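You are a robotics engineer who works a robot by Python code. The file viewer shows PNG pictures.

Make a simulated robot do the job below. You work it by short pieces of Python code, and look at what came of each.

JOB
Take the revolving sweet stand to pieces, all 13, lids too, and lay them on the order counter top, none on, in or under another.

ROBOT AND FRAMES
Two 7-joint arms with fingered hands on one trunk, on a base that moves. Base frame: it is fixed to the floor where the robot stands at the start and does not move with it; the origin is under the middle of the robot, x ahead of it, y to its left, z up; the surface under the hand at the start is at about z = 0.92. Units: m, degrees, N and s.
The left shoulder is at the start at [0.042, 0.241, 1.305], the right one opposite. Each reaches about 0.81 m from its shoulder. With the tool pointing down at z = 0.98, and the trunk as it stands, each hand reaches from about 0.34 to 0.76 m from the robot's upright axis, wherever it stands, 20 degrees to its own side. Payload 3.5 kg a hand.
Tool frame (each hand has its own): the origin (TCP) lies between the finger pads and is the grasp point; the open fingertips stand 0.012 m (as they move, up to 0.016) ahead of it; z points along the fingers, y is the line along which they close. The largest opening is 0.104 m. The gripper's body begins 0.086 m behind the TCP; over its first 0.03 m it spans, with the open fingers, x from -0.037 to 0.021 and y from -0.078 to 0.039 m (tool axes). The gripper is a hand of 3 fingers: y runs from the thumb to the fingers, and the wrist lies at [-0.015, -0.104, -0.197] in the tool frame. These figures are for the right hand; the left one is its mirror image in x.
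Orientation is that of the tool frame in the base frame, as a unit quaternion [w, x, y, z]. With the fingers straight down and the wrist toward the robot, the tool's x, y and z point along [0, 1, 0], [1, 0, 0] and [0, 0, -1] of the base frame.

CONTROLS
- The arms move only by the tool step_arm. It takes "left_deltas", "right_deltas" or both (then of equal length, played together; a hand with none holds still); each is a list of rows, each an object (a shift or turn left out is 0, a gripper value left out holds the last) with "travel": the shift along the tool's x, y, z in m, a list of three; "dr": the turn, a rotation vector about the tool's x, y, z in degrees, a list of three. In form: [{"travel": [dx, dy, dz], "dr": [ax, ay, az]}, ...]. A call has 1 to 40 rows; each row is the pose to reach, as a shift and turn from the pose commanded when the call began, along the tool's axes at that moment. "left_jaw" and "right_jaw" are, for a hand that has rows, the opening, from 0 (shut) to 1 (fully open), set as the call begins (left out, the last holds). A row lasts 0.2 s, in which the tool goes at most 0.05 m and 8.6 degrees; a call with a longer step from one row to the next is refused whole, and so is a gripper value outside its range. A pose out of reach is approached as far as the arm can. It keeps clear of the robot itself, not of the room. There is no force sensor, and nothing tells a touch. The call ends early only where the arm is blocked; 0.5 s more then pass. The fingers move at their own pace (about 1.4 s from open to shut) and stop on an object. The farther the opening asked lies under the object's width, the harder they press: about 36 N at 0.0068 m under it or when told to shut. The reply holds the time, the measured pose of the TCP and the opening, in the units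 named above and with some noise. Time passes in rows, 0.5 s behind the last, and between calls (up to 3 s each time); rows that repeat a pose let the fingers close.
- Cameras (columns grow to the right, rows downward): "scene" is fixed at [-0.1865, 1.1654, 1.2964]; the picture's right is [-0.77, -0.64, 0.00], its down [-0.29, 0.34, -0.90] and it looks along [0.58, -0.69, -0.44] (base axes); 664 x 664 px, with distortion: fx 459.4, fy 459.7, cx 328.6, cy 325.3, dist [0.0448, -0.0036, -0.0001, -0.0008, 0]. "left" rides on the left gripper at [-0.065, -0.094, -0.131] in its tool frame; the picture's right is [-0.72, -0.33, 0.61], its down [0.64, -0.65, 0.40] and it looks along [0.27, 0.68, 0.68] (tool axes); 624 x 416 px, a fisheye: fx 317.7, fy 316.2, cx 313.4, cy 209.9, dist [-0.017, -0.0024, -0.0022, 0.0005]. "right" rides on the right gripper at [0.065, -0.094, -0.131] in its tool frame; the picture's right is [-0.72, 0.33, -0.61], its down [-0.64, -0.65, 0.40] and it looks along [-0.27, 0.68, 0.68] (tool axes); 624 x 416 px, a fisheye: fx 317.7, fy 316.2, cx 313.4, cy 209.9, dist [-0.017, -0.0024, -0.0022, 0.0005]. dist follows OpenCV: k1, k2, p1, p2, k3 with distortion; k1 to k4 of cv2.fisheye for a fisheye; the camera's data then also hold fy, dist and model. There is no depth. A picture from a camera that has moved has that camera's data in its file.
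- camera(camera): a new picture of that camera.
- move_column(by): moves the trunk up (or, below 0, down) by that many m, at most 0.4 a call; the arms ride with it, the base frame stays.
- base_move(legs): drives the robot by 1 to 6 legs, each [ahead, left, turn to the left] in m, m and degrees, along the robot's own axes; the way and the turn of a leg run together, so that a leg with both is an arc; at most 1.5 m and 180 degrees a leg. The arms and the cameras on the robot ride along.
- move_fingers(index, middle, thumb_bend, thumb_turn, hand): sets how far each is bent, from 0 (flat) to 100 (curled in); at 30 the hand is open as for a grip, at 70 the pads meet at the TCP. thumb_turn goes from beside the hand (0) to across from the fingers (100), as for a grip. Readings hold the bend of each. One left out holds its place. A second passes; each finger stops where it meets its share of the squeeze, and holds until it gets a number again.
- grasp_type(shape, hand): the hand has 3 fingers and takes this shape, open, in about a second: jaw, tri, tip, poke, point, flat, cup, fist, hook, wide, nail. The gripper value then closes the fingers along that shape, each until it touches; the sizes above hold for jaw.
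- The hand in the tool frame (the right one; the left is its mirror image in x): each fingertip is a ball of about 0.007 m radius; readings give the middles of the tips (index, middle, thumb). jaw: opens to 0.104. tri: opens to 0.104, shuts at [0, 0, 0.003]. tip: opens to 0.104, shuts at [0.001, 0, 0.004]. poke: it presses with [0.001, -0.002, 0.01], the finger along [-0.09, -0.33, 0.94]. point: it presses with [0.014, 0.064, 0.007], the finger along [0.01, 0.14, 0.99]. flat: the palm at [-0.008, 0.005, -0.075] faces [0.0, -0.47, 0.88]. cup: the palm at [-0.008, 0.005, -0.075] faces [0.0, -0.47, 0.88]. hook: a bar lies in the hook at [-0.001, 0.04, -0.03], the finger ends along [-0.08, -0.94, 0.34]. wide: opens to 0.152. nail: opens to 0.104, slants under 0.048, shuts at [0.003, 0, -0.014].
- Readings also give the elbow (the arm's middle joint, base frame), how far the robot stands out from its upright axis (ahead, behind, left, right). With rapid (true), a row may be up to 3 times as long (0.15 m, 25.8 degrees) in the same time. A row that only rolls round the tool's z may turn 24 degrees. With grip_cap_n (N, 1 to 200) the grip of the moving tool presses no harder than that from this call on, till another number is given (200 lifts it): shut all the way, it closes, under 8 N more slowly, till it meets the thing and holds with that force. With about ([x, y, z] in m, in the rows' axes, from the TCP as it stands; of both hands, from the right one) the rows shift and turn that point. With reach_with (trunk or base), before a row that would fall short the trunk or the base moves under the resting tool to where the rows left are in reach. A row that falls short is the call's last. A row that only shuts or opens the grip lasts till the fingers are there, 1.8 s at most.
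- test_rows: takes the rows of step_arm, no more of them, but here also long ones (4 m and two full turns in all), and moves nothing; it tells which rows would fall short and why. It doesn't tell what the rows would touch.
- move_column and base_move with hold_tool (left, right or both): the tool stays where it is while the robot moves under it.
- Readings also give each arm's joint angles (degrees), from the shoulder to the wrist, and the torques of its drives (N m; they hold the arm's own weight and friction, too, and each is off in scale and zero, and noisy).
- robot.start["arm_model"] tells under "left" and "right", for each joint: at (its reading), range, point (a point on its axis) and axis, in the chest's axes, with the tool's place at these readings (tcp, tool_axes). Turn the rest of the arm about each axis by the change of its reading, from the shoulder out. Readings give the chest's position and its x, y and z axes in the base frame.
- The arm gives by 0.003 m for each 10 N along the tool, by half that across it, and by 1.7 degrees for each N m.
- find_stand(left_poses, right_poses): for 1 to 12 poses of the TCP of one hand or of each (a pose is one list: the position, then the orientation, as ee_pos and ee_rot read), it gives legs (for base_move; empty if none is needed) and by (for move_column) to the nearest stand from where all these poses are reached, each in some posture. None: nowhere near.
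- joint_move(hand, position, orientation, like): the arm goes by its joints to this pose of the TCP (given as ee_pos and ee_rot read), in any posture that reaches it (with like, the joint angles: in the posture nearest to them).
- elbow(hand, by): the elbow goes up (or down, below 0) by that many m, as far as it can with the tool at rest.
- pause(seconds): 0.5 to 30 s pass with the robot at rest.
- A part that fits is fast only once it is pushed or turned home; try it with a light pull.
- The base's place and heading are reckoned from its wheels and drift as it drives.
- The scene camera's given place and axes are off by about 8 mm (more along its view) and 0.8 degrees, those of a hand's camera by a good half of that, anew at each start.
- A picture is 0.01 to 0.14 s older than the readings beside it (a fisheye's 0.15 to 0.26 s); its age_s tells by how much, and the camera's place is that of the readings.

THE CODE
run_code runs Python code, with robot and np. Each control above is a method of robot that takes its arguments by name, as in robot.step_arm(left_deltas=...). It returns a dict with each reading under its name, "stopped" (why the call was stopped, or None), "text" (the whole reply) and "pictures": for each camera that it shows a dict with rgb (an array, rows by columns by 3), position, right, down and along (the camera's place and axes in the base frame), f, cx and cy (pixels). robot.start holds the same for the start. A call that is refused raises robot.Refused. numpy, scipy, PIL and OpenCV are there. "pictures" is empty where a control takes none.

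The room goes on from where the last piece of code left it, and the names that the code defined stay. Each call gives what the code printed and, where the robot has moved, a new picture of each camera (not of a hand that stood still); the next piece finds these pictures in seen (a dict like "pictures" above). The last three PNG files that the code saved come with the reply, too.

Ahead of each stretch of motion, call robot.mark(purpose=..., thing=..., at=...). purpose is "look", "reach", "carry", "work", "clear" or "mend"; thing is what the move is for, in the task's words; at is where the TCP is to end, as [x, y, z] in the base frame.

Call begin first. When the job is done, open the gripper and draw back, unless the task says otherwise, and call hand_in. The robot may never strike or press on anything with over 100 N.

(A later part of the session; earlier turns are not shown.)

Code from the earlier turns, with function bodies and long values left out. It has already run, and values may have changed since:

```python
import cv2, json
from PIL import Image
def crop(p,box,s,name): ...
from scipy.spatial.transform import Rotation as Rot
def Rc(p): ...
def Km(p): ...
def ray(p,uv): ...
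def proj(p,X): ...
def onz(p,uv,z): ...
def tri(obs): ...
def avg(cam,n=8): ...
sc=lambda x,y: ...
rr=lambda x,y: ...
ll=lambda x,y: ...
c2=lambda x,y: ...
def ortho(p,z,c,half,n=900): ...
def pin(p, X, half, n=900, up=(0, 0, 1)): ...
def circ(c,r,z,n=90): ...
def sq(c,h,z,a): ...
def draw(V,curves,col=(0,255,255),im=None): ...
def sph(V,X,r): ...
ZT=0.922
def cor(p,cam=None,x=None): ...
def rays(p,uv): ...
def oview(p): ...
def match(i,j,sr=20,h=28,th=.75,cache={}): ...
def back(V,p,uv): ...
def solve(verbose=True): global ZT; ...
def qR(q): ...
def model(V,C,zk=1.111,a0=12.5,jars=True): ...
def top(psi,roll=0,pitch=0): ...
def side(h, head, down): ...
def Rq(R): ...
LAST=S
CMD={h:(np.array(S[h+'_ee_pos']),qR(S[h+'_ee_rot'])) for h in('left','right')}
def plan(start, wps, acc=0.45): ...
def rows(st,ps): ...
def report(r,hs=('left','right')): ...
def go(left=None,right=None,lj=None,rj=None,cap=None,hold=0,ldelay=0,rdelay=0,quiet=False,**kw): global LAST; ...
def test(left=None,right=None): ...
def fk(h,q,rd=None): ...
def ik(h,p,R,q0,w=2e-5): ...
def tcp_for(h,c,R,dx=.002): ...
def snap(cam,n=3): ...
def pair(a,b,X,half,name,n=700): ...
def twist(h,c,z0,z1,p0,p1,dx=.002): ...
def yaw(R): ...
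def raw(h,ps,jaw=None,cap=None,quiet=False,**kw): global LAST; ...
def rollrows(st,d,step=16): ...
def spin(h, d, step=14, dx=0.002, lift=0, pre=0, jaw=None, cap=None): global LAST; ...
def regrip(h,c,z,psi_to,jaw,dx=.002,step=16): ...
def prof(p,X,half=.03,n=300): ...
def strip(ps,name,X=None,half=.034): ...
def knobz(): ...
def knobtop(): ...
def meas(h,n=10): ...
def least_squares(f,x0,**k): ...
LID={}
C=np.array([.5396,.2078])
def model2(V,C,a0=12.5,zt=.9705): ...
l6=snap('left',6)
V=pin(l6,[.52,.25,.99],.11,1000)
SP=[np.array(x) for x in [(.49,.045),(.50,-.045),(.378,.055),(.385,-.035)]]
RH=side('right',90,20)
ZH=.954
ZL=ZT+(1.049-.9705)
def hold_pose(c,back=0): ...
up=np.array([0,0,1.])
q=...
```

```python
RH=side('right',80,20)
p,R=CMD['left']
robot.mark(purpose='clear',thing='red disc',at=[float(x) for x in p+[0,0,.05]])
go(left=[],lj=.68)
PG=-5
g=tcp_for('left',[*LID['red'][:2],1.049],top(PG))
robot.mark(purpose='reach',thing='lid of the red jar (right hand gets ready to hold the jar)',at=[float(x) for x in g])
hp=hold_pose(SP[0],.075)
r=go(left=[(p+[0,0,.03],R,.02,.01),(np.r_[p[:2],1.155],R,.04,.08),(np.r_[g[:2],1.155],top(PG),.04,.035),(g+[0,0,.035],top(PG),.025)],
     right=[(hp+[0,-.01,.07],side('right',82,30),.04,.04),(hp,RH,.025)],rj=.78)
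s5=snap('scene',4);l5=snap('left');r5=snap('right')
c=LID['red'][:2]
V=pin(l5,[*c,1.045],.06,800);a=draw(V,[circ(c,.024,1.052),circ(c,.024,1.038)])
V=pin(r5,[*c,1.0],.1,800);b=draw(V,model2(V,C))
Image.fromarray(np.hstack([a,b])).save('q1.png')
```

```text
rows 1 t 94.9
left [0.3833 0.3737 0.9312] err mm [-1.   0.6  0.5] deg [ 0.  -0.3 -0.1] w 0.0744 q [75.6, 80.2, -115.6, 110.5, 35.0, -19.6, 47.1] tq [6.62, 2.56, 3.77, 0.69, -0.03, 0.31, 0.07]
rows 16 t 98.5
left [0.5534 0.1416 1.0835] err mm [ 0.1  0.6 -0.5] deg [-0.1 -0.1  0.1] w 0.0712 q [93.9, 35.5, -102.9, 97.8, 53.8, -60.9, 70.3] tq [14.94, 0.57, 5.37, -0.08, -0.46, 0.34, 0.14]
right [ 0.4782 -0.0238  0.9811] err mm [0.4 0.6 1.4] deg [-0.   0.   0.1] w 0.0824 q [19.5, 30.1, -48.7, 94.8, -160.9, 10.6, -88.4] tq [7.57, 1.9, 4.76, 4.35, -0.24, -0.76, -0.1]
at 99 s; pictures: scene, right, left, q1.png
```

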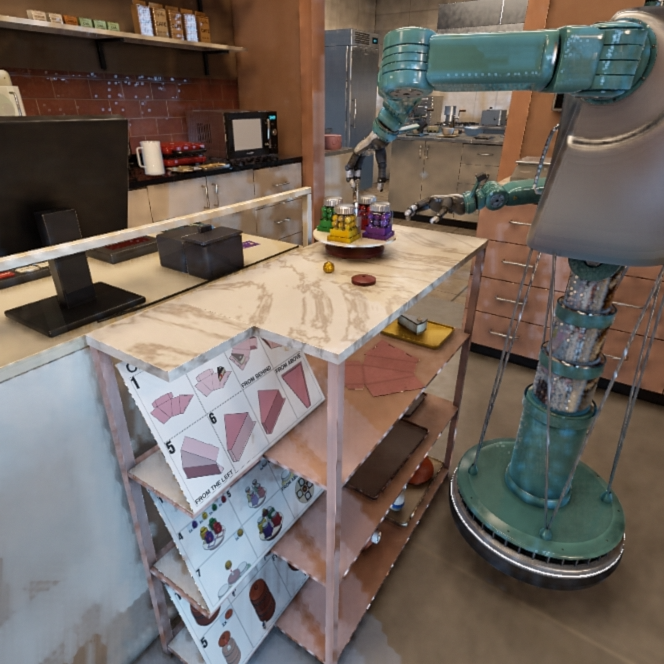

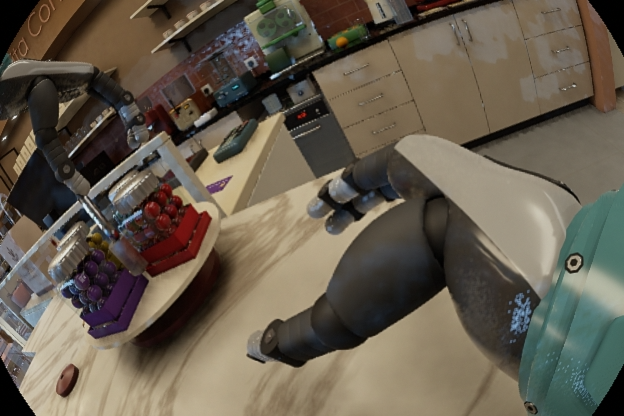

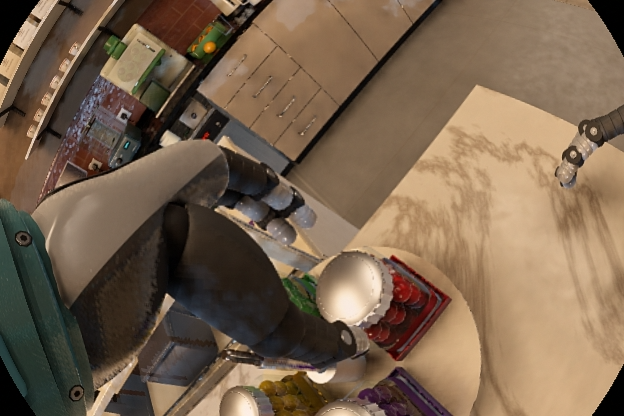

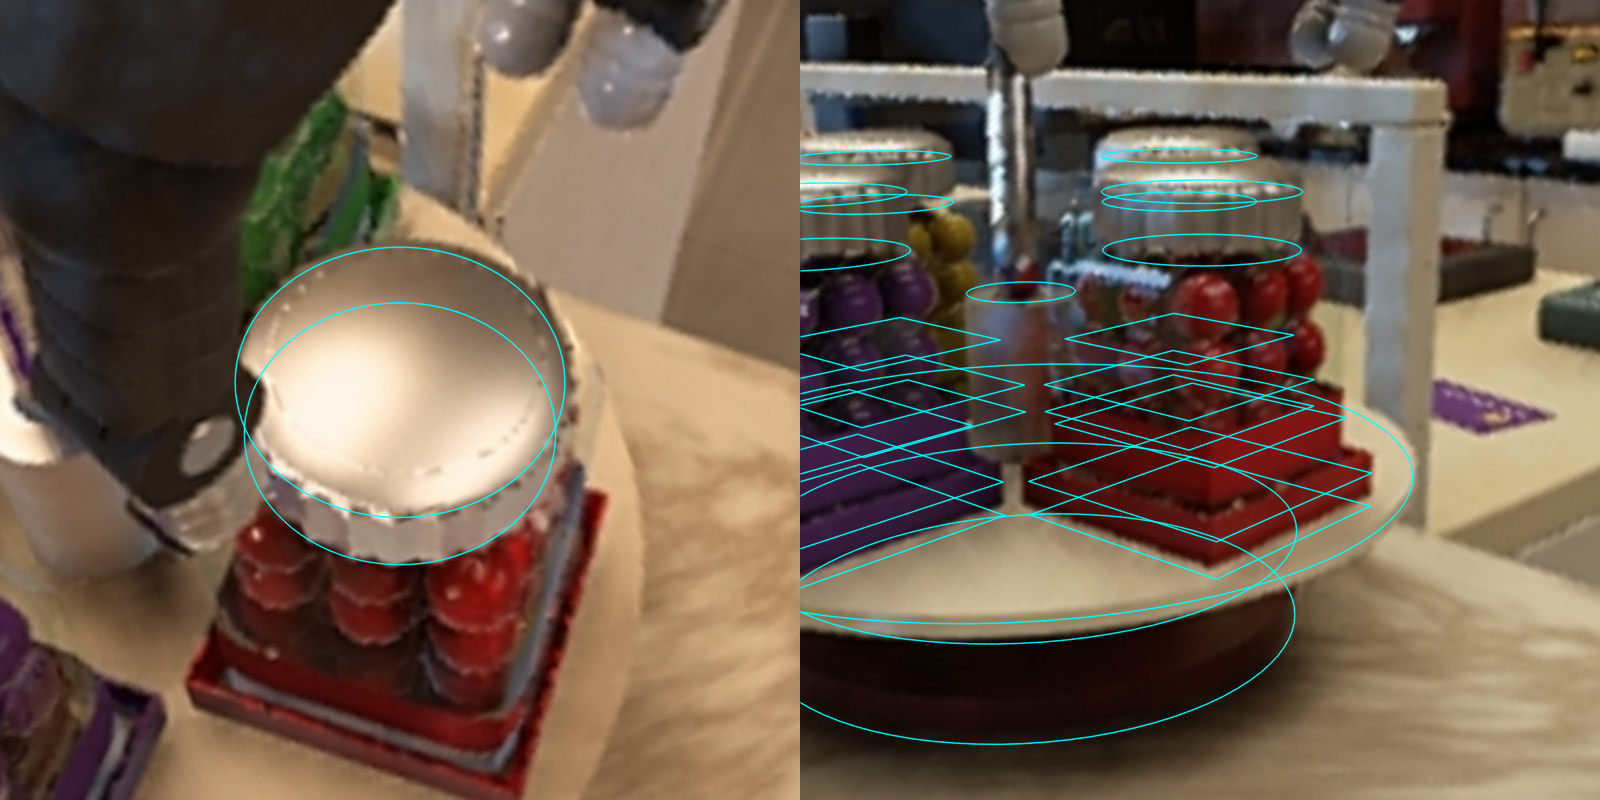

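```python
c=c+[0,-.0005]
g=tcp_for('left',[*c,1.0495],top(PG))
go(left=[(g,top(PG),.02)])
r=go(left=[],lj=0,cap=25);print(r['left_fingertips'])
ra=snap('right')
robot.mark(purpose='carry',thing='red jar out of its socket',at=[float(x) for x in g+[0,0,.03]])
r=go(left=[(g+[0,0,.006],top(PG),.004)])
rb=snap('right')
pair(ra,rb,[*c,1.0],.09,'q1.png',800)
```

```text
rows 3 t 99.5
left [0.5525 0.1416 1.0494] err mm [-0.8  1.1 -0.1] deg [-0.1 -0.1  0.1] w 0.0712 q [89.7, 34.8, -103.7, 96.2, 49.4, -58.6, 72.2] tq [14.87, 0.04, 5.51, -0.51, -0.45, 0.29, 0.11]
rows 1 t 101.2
left [0.5529 0.1415 1.0497] err mm [-0.4  1.   0.2] deg [ 0.1 -0.2  0.1] w 0.0416 q [89.7, 34.8, -103.7, 96.2, 49.4, -58.6, 72.2] tq [14.85, 0.27, 5.27, 0.23, -0.37, 0.31, 0.13]
[[-0.0059, 0.0254, 0.0044], [0.0108, 0.0283, 0.0035], [-0.0005, -0.0301, 0.003]]
rows 2 t 101.9
left [0.5524 0.1415 1.0554] err mm [-0.9  1.  -0.1] deg [-0.  -0.2  0.1] w 0.0373 q [90.2, 34.9, -103.3, 96.6, 49.9, -59.2, 71.9] tq [16.77, 0.81, 6.5, -0.51, -0.5, 0.3, 0.09]
at 102 s; pictures: scene, left, q1.png
```

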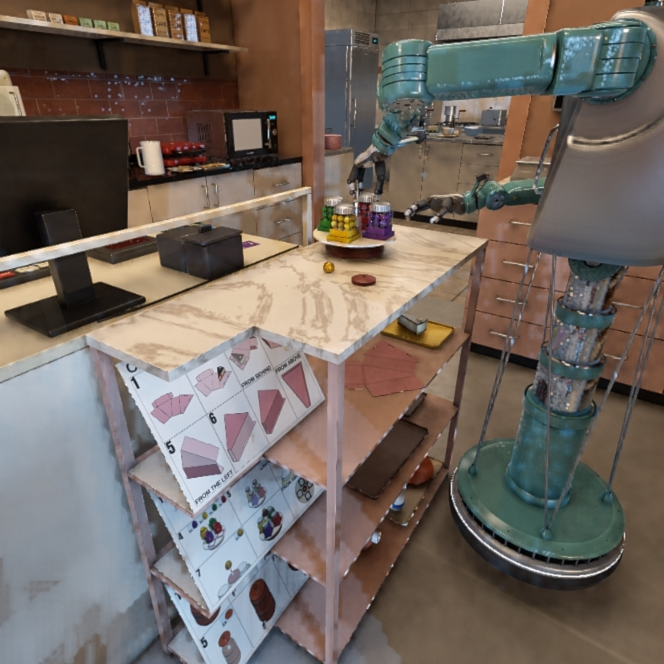

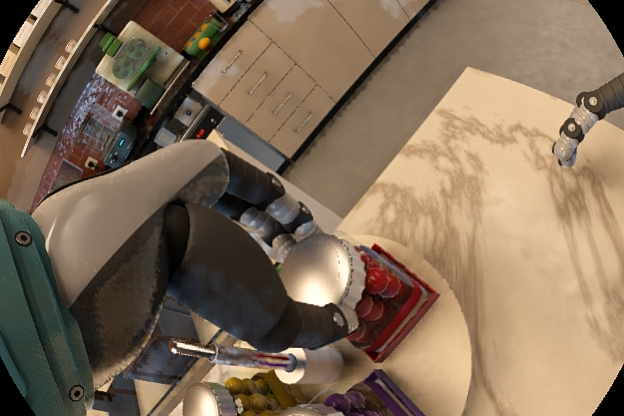

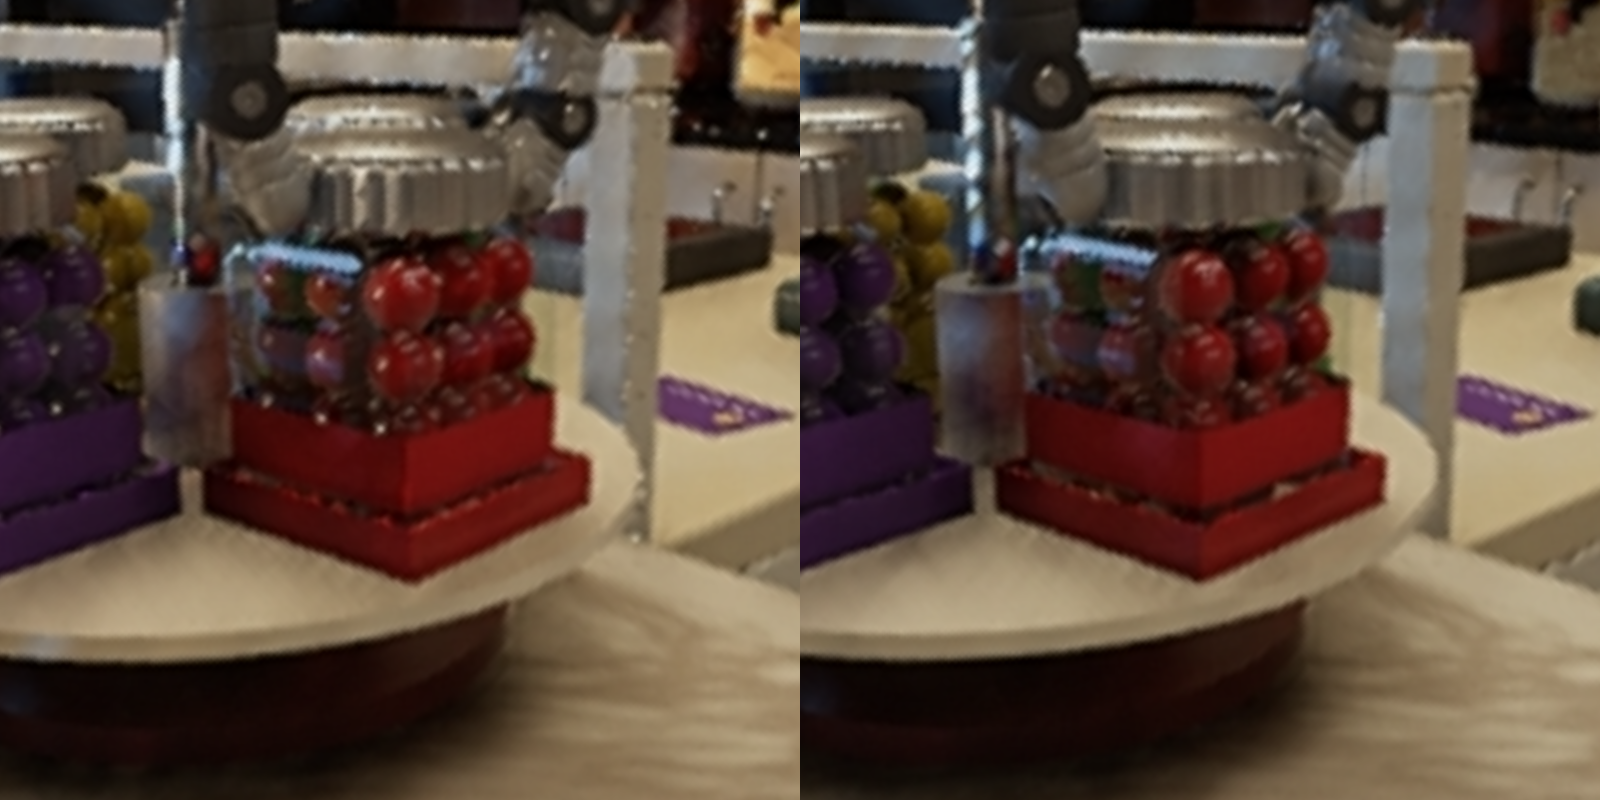

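```python
rb=snap('right');lb=snap('left')
pair(ra,rb,[*c,1.03],.055,'q1.png',800)
print(r['left_fingertips'],r['left_bend'])
V=pin(lb,[*c,1.05],.06,800);Image.fromarray(V['rgb']).save('q2.png')
```

```text
[[-0.0063, 0.0254, 0.0043], [0.0121, 0.0263, 0.0032], [-0.0005, -0.0301, 0.003]] [56.0, 55.0, 55.0, 100.0]
at 102 s; pictures: q1.png, q2.png
```

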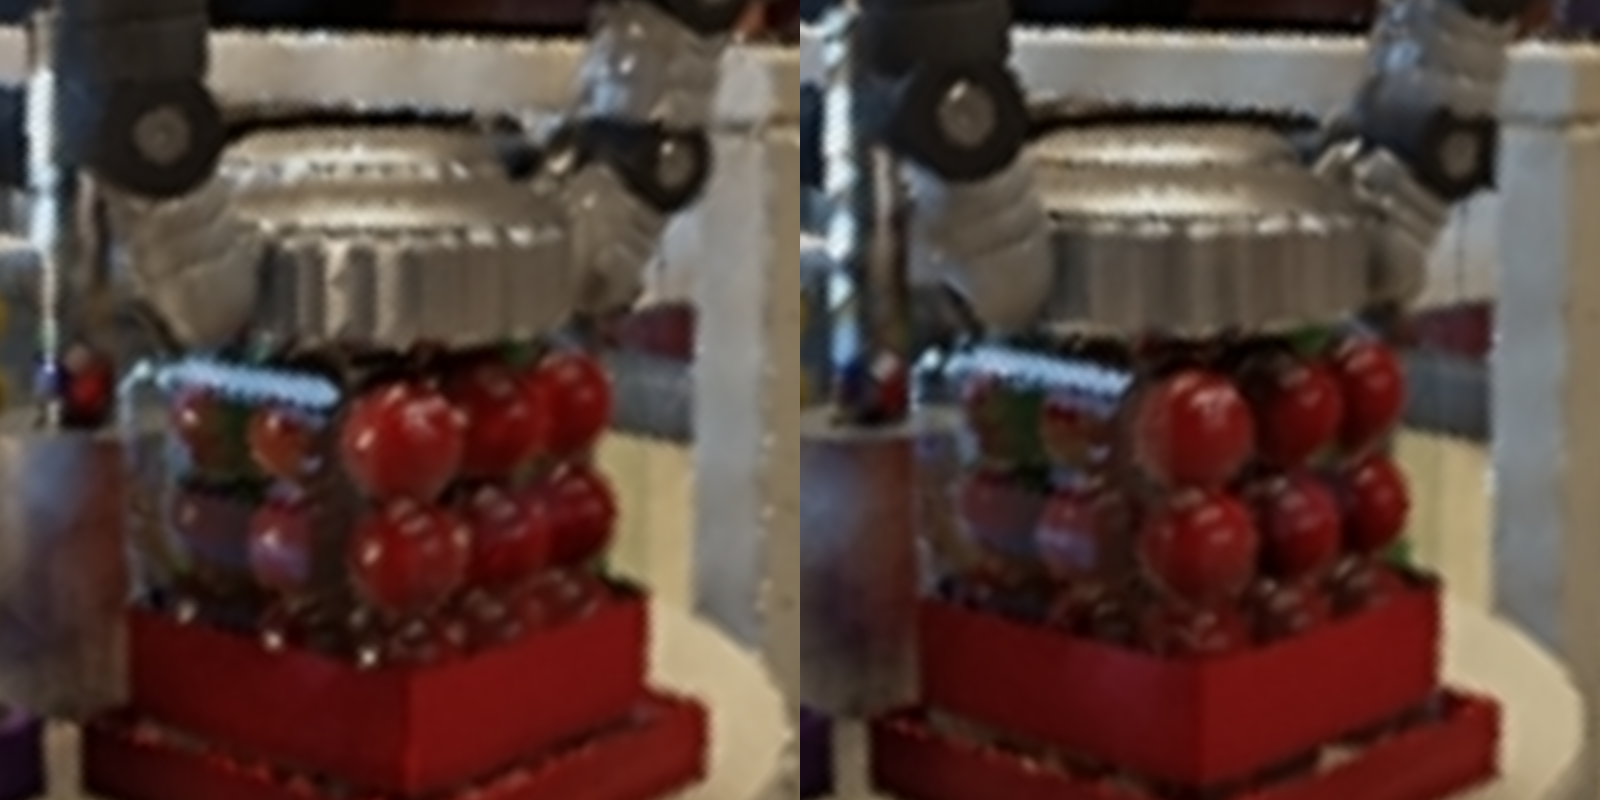

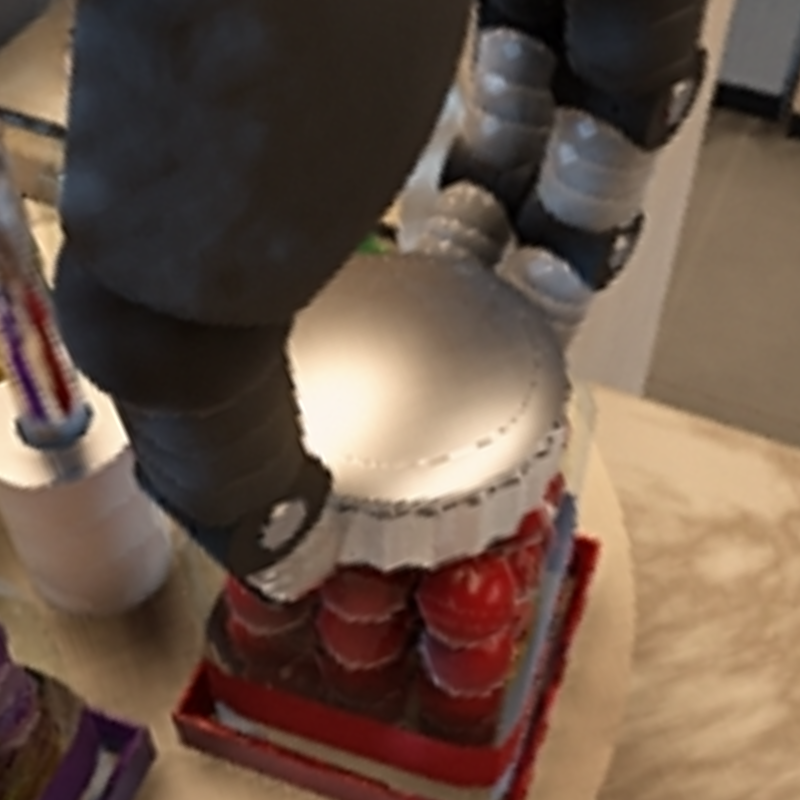

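```python
p,R=CMD['left'];PP=-117.5
g=tcp_for('left',[*SP[0],.998],top(PP))
robot.mark(purpose='carry',thing='red jar to the counter top',at=[float(x) for x in g])
r=go(left=[(np.r_[p[:2],1.07],R,.008),(np.r_[p[:2],1.085],R,.015,.008),(np.r_[.53,.085,1.08],top(-40),.03,.02),(g+[0,0,.03],top(PP),.03,.012),(g+[0,0,.008],top(PP),.015),(g,top(PP),.005)])
rb=snap('right');lb=snap('left')
def jarm(c,a,z0=None):
    z0=ZT if z0 is None else z0
    return [sq(c,.026,z0,a),sq(c,.026,z0+.029,a),sq(c,.026,z0+.064,a),circ(c,.0245,z0+.0675),circ(c,.0245,z0+.0815)]
V=pin(rb,[*SP[0],.96],.08,800);a=draw(V,jarm(SP[0],80))
V=pin(lb,[*SP[0],.96],.08,800);b=draw(V,jarm(SP[0],80))
Image.fromarray(np.hstack([a,b])).save('q1.png')
```

```text
rows 21 t 106.4
left [0.4879 0.0458 0.9988] err mm [-0.3 -0.1  0.8] deg [-0.1  0.1  0.2] w 0.0364 q [76.1, 14.0, -88.3, 53.2, 116.4, -73.4, -86.8] tq [16.47, -0.52, 4.19, 0.56, 0.4, 0.22, 0.09]
at 106 s; pictures: scene, left, q1.png
```

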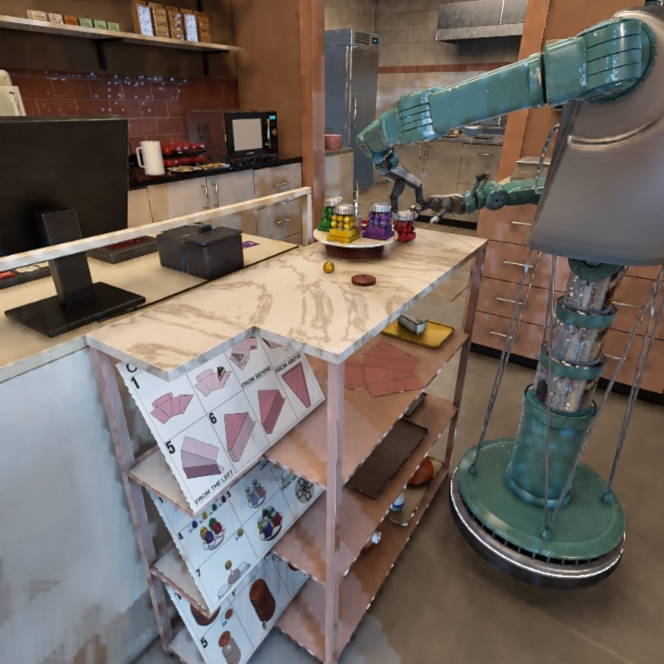

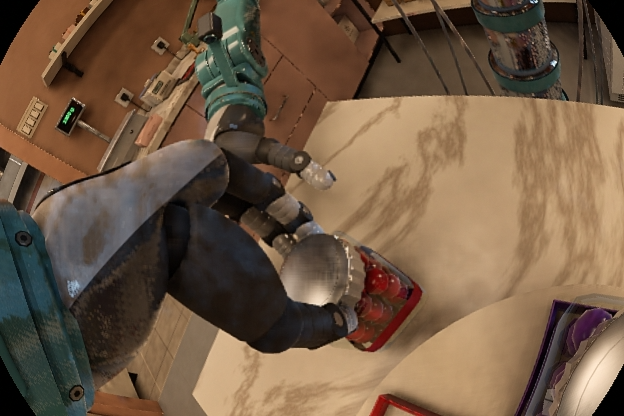

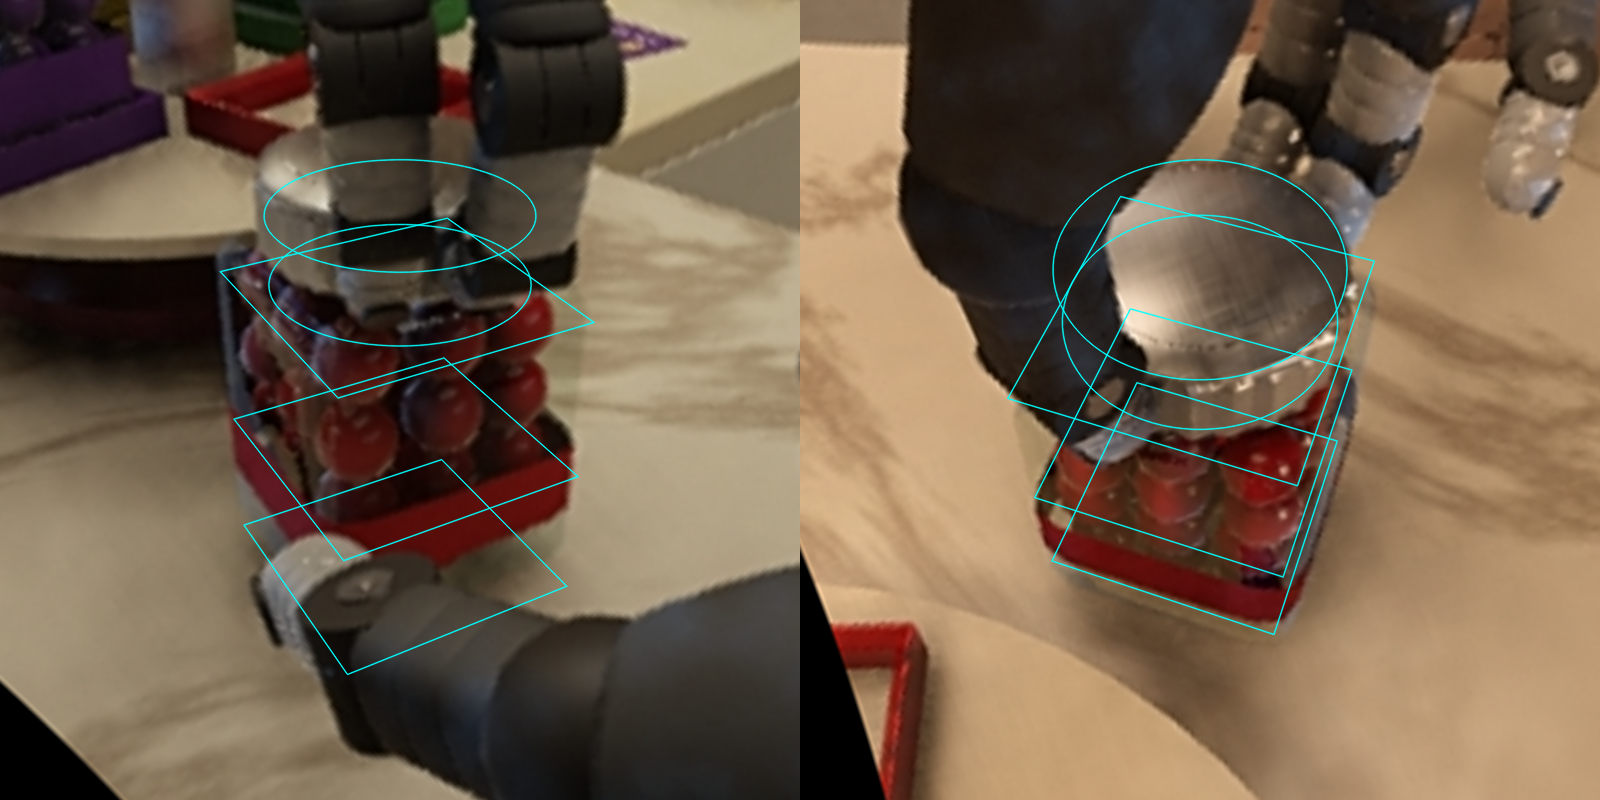

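```python
def spin(h,d,step=15,ab=(.0025,-.0012),lift=0,jaw=None,cap=None):
    global LAST
    ab=np.array([ab[0],ab[1],0]);p0,R0=CMD[h]
    n=int(np.ceil(abs(d)/step))+1;w=np.ones(n);w[0]=w[-1]=.5;t=np.cumsum(w)/w.sum()
    rs=([{'travel':[0,0,-lift]}] if lift else [])+[{'travel':[0,0,-lift],'dr':[0,0,-round(float(d*k),3)]} for k in t]
    a={h+'_deltas':rs,'about':[float(x) for x in ab]}
    if jaw is not None: a[h+'_jaw']=float(jaw)
    if cap is not None: a['grip_cap_n']=cap
    r=robot.step_arm(**a);LAST=r
    R1=R0@Rot.from_euler('z',-d,degrees=True).as_matrix();CMD[h]=(p0+R0@ab+R0@[0,0,-lift]-R1@ab,R1)
    print('rows',len(rs),'t',r['time']);report(r);return r
CMD['right']=(CMD['right'][0]+[.0003,0,.001],CMD['right'][1])
jc=np.array([.4905,.0465])
robot.mark(purpose='reach',thing='red jar: hold it',at=[float(x) for x in hold_pose(jc)])
p,R=CMD['left']
go(left=[(p-[0,0,.001],R,.002)],right=[(hold_pose(jc),RH,.025)])
r=go(right=[],rj=0,cap=35);print(r['right_fingertips'])
ra=snap('right')
robot.mark(purpose='work',thing='lid of the red jar: unscrew',at=[float(x) for x in p])
r=spin('left',60,step=10)
rb=snap('right')
pair(ra,rb,[*jc,.975],.065,'q1.png',800)
```

```text
rows 5 t 107.7
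left [0.4877 0.0458 0.9986] err mm [-0.5 -0.1  1.6] deg [-0.1  0.1  0.2] w 0.0364 q [76.2, 14.2, -88.2, 53.6, 116.3, -73.4, -86.5] tq [15.5, 0.59, 3.45, 0.61, 0.3, 0.0, 0.06]
right [0.4898 0.0454 0.9539] err mm [-0.7 -1.1 -0.1] deg [-0.   0.   0.1] w 0.0824 q [18.8, 14.2, -45.0, 82.6, -155.0, 10.7, -106.0] tq [7.4, -1.3, 3.79, 5.17, -0.27, -0.81, -0.08]
rows 1 t 109.8
right [0.4887 0.0472 0.9537] err mm [-1.8  0.7 -0.3] deg [-0.   0.   0.1] w 0.0496 q [18.7, 14.0, -44.9, 82.7, -155.3, 10.9, -106.0] tq [6.94, -1.24, 4.1, 4.92, -0.24, -0.91, -0.11]
[[0.006, 0.0318, 0.0038], [-0.0107, 0.0328, 0.0041], [0.0004, -0.0322, 0.0026]]
rows 7 t 111.8
left [0.49   0.0429 0.9984] err mm [ 0.5 -0.6  1.4] deg [ 0.  -0.1  0. ] w 0.0364 q [85.6, 28.8, -107.7, 91.5, 74.3, -32.8, 13.2] tq [13.14, -0.15, 4.36, 1.04, 0.1, 0.43, 0.17]
right [0.4894 0.0449 0.954 ] err mm [-1.1 -1.6  0. ] deg [0.  0.1 0.2] w 0.0427 q [18.9, 14.2, -45.2, 82.3, -155.0, 10.6, -105.9] tq [7.39, -1.99, 3.75, 5.57, -0.25, -0.94, -0.12]
at 112 s; pictures: scene, right, left, q1.png
```

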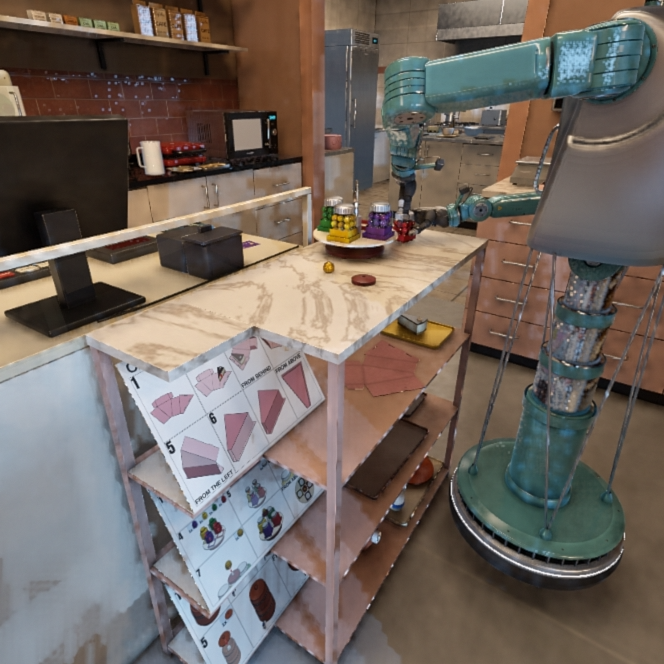

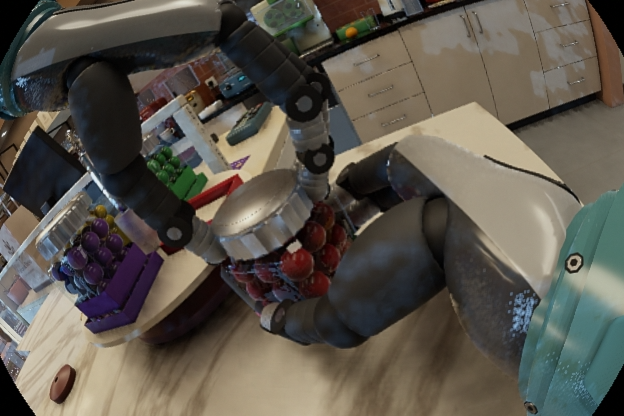

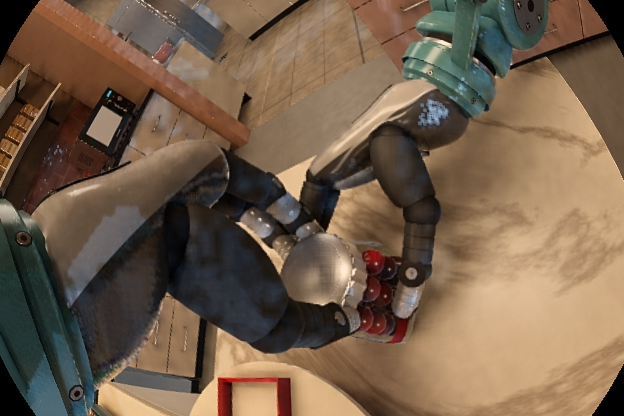

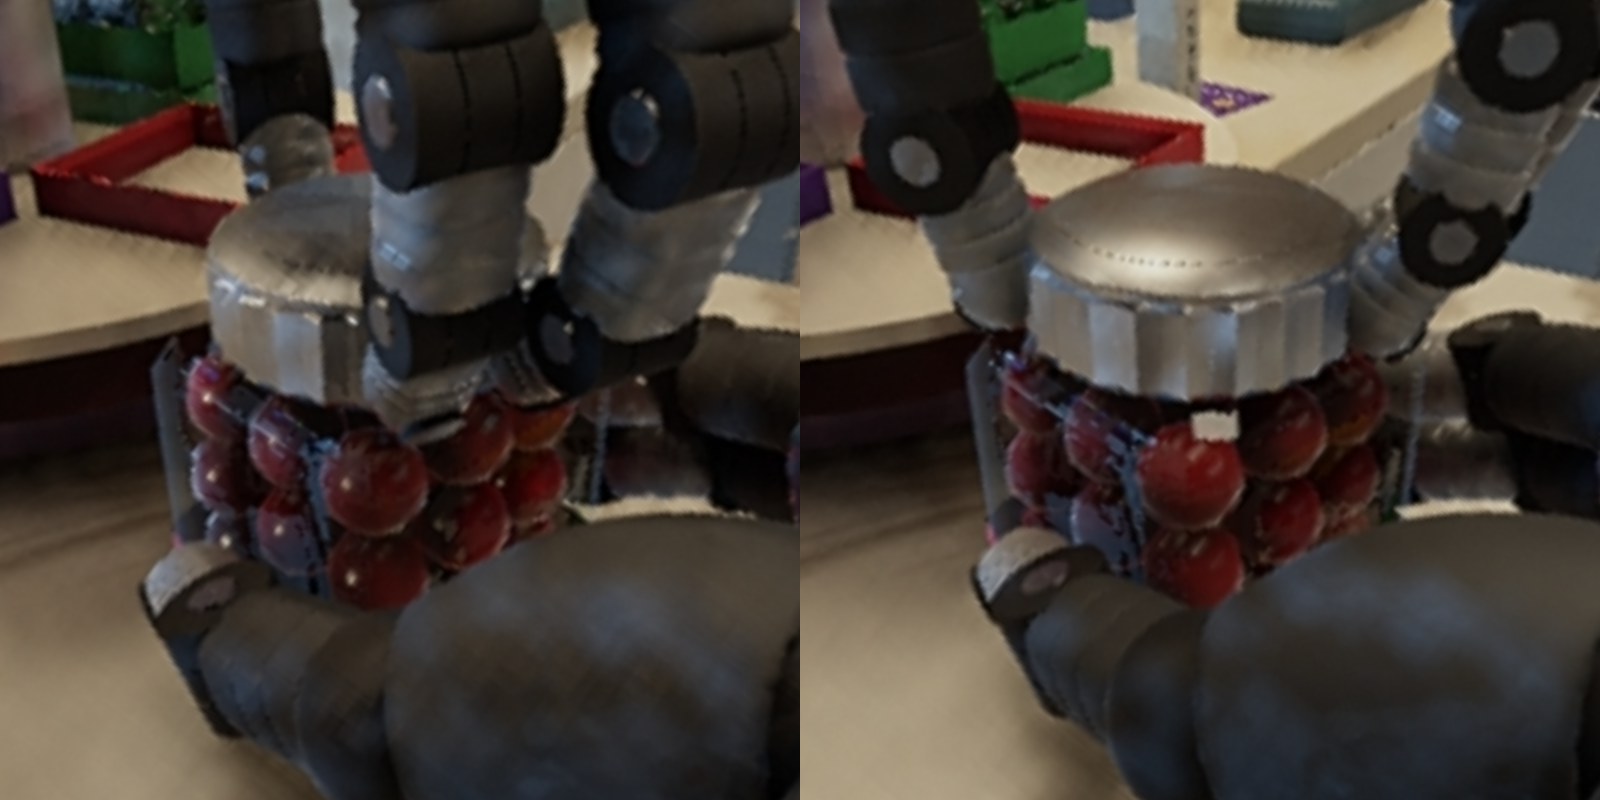

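```python
print(robot.test_rows(left_deltas=rows(CMD['left'],[(CMD['left'][0]+[0,0,.003],top(a)) for a in (-30,0,30,62)]))['text'])
r=spin('left',120,step=15,lift=.004)
rc=snap('right')
pair(ra,rc,[*jc,.975],.065,'q1.png',800)
```

```text
every row is in reach
left fingertips at the last pose, as now bent (base frame): [[0.506, 0.063, 0.996], [0.491, 0.071, 0.997], [0.476, 0.016, 0.997]]
rows 10 t 114.3
left [0.4943 0.0455 1.0008] err mm [ 0.5 -0.2 -0.2] deg [ 0.1 -0.2  0.1] w 0.0363 q [72.4, 0.6, -89.2, 71.9, 43.2, -110.1, 131.2] tq [16.16, -2.6, 5.01, 0.89, -0.72, -0.06, 0.28]
right [0.4903 0.046  0.9541] err mm [-0.2 -0.5  0.1] deg [0.1 0.2 0. ] w 0.0427 q [18.9, 14.2, -45.1, 82.6, -155.0, 10.8, -105.9] tq [6.76, -2.18, 2.77, 5.77, -0.21, -0.87, -0.16]
at 114 s; pictures: scene, left, q1.png
```

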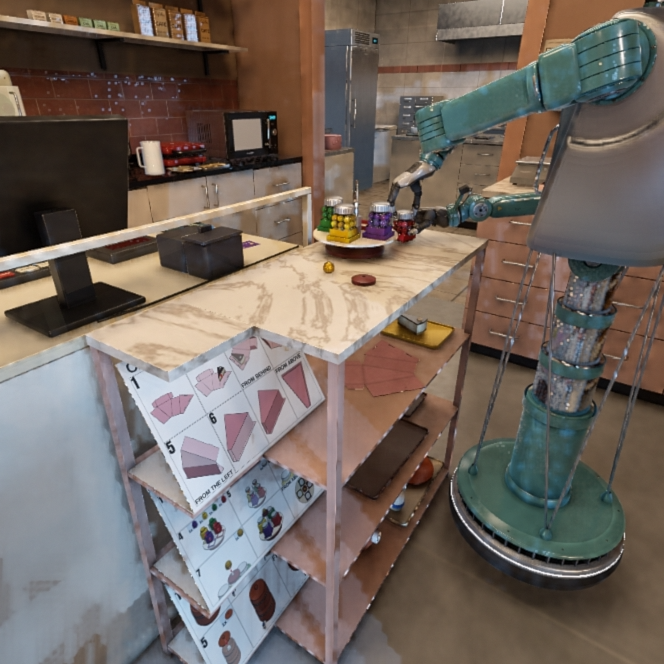

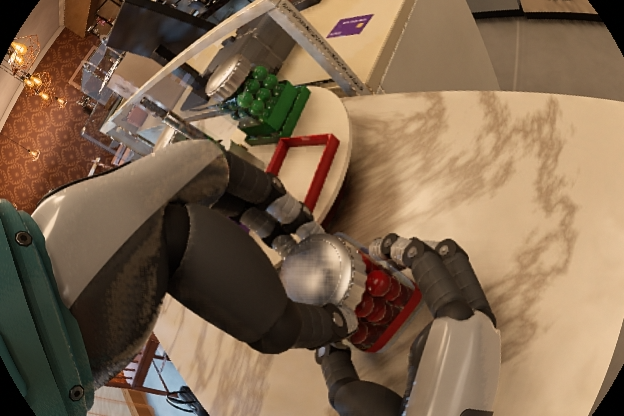

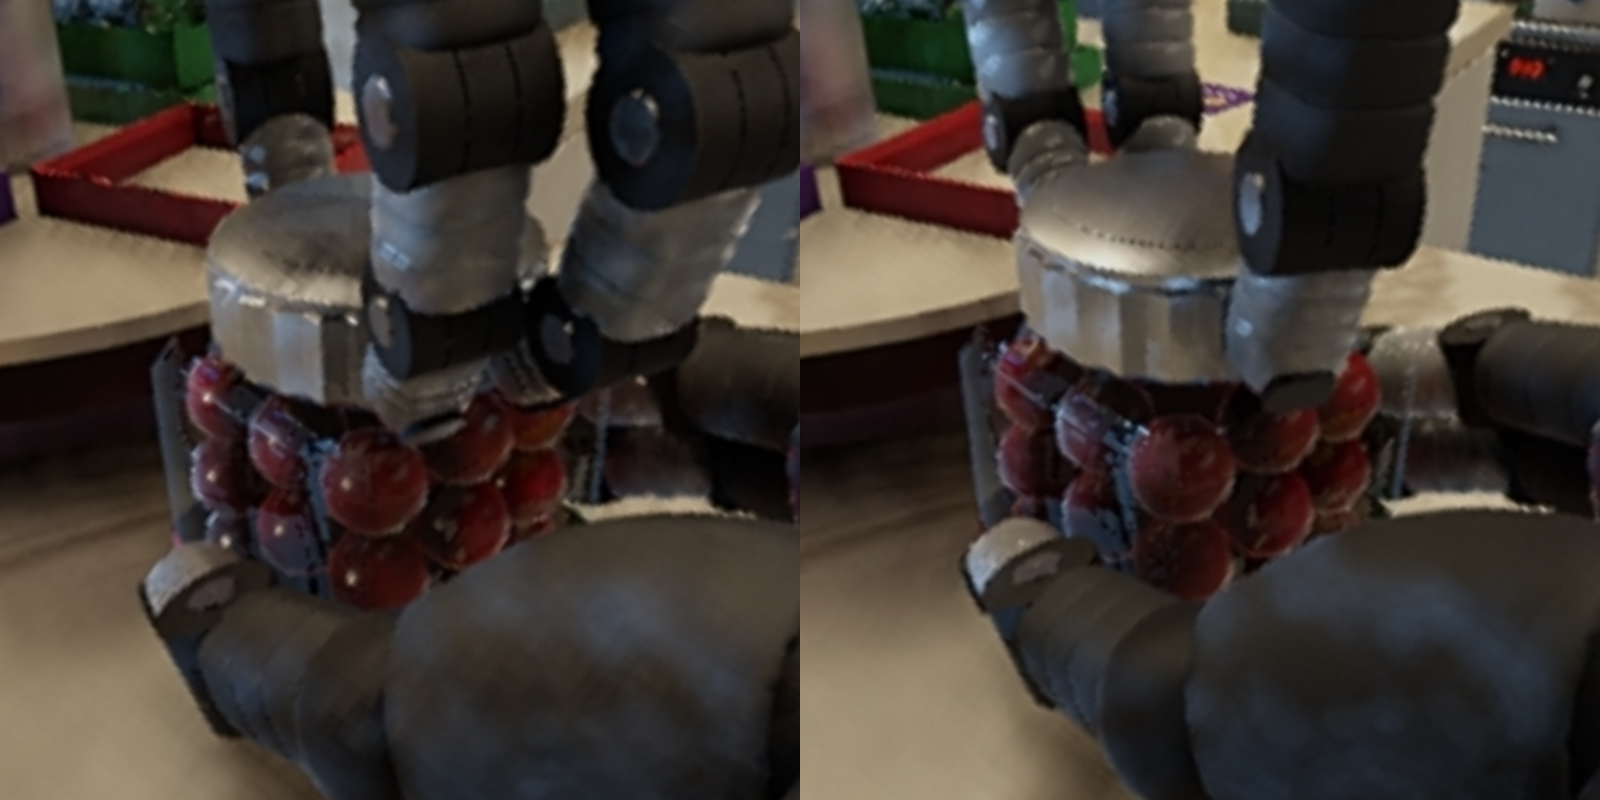

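```python
def lidpose(c,z,psi): R=top(psi);return np.r_[c,z]-R@[.0025,-.0012,0],R
def regrip2(c,z,psi_to,jaw=.66,step=20):
    p0,R0=CMD['left'];ps0=yaw(R0);g=lidpose(c,z,psi_to)[0]
    ps=[(p0*.7+g*.3,R0),(p0*.3+g*.7,top(ps0-2)),(g,top(ps0-8))];ps+=rollrows(ps[-1],psi_to-(ps0-8),step)
    return raw('left',ps,jaw=jaw)
def rawstrip(ps,name,box=(190,130,370,330),s=4):
    Image.fromarray(np.hstack([cv2.resize(p['rgb'][box[1]:box[3],box[0]:box[2]],None,fx=s,fy=s,interpolation=cv2.INTER_CUBIC) for p in ps])).save(name)
robot.mark(purpose='work',thing='lid of the red jar: unscrew',at=[float(jc[0]),float(jc[1]),1.004])
regrip2(jc,1.0005,PP)
rd=snap('right')
go(left=[],lj=0,cap=25,quiet=True)
r=spin('left',180,step=16,lift=.005)
re=snap('right')
rawstrip([ra,rd],'q1.png');rawstrip([rc,re],'q2.png')
```

```text
rows 13 t 117.5
left [0.4881 0.0468 0.9995] err mm [ 0.4  0.2 -1. ] deg [-0.2  0.2 -0. ] w 0.0711 q [76.8, 14.5, -88.9, 54.1, 117.0, -73.2, -86.4] tq [17.22, -0.02, 3.85, 0.36, 0.39, 0.03, 0.11]
rows 14 t 122.5
left [0.4921 0.0469 1.0031] err mm [-1.2  0.5 -2.4] deg [-0.   0.5  0.1] w 0.0365 q [73.1, 0.7, -89.1, 72.1, 44.3, -110.3, 130.9] tq [18.1, -1.97, 5.25, 1.1, -1.07, -0.37, 0.3]
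right [0.4898 0.0463 0.9546] err mm [-0.7 -0.2  0.6] deg [ 0.   0.1 -0. ] w 0.0424 q [18.7, 14.2, -44.8, 83.2, -155.1, 11.3, -105.9] tq [5.85, -0.16, 2.05, 4.18, -0.15, -0.22, -0.23]
at 122 s; pictures: scene, q1.png, q2.png
```

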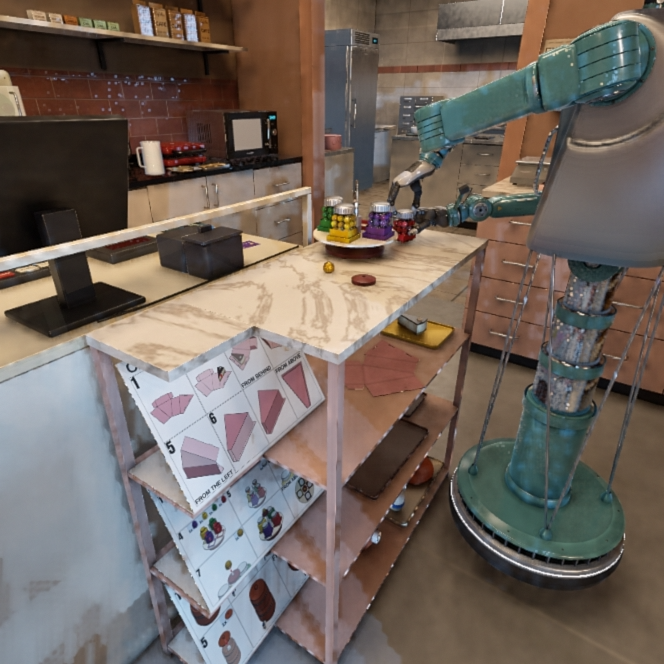

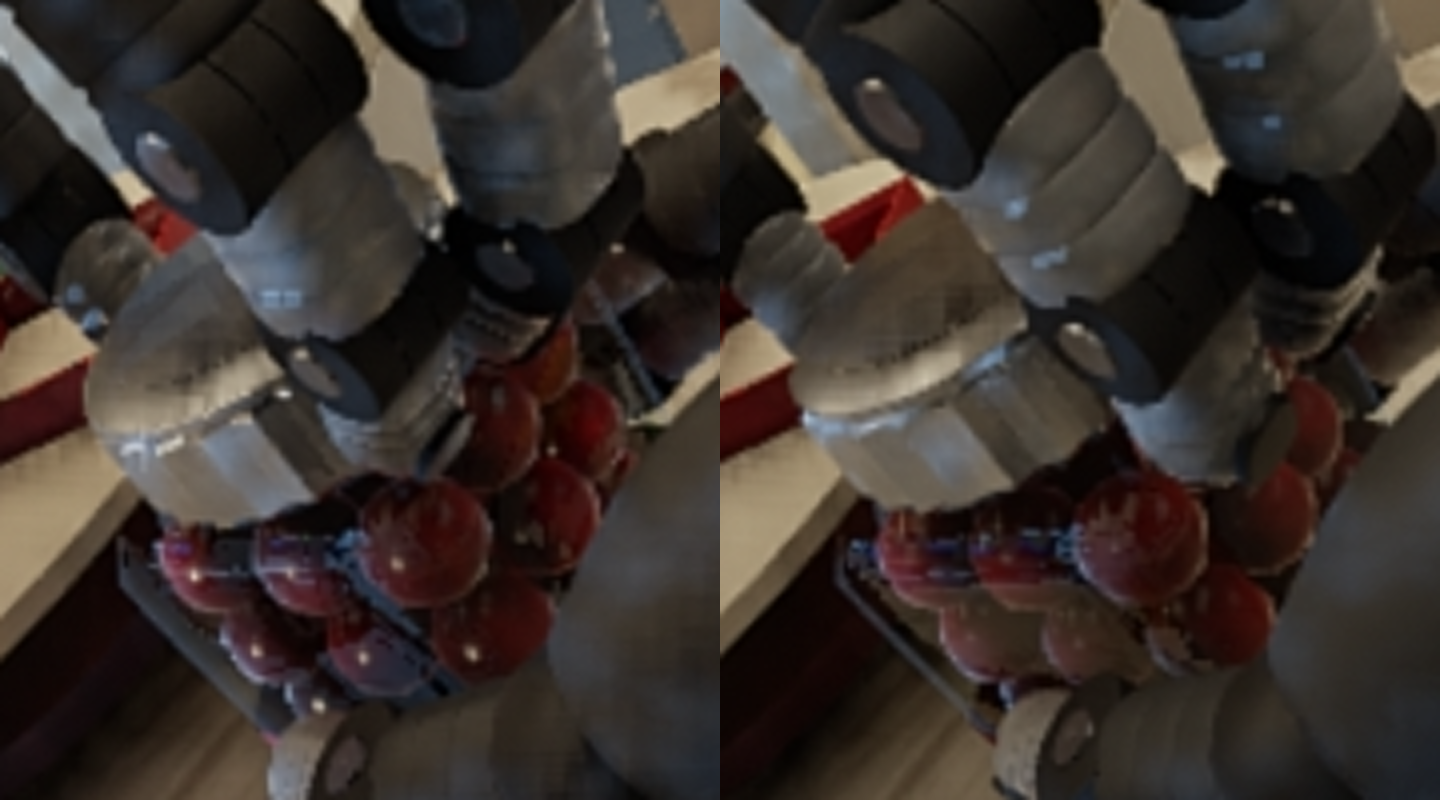

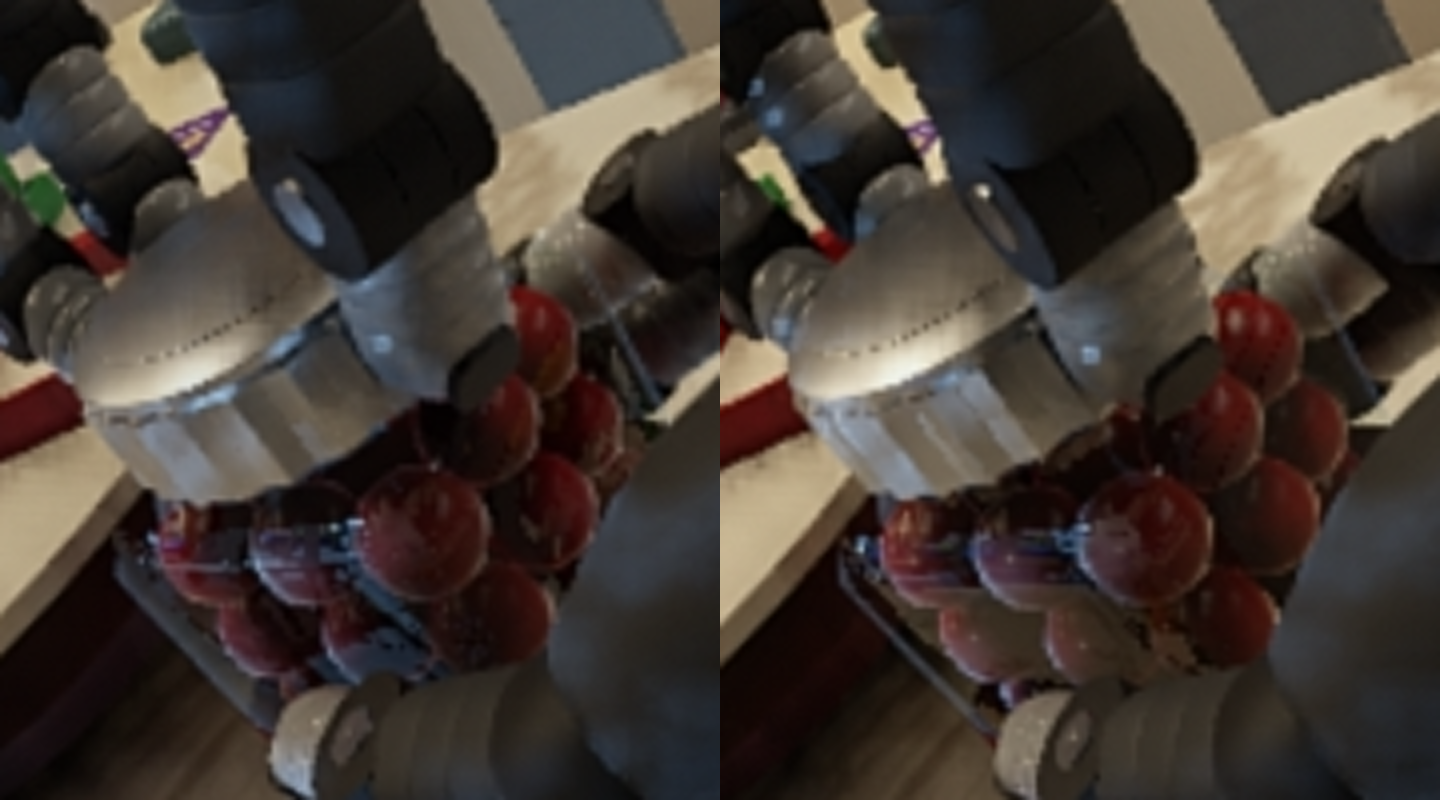

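```python
robot.mark(purpose='work',thing='lid of the red jar: unscrew',at=[float(jc[0]),float(jc[1]),1.006])
regrip2(jc,1.002,PP)
rf=snap('right')
go(left=[],lj=0,cap=25,quiet=True)
r=spin('left',180,step=16,lift=.005)
rg=snap('right')
rawstrip([rd,rf],'q1.png');rawstrip([re,rg],'q2.png')
```

```text
rows 13 t 125.8
left [0.4865 0.0458 1.0015] err mm [-1.2 -0.8 -0.5] deg [-0.2  0.1 -0.2] w 0.0693 q [76.8, 14.5, -88.9, 54.3, 117.0, -73.1, -86.3] tq [16.81, 0.26, 3.91, 0.64, 0.4, 0.08, 0.13]
rows 14 t 131.0
left [0.4939 0.0473 1.0059] err mm [ 0.6  0.9 -1.1] deg [ 0.   0.  -0.3] w 0.0366 q [73.4, 0.8, -89.5, 72.5, 44.4, -110.2, 131.1] tq [16.74, -1.65, 4.9, 1.2, -0.71, -0.39, 0.15]
right [0.4891 0.0469 0.954 ] err mm [-1.4  0.4  0. ] deg [0.  0.2 0.1] w 0.0422 q [18.8, 14.2, -44.9, 82.9, -155.1, 11.1, -106.0] tq [5.85, -1.28, 2.89, 4.32, -0.28, -0.62, -0.17]
at 131 s; pictures: scene, q1.png, q2.png
```

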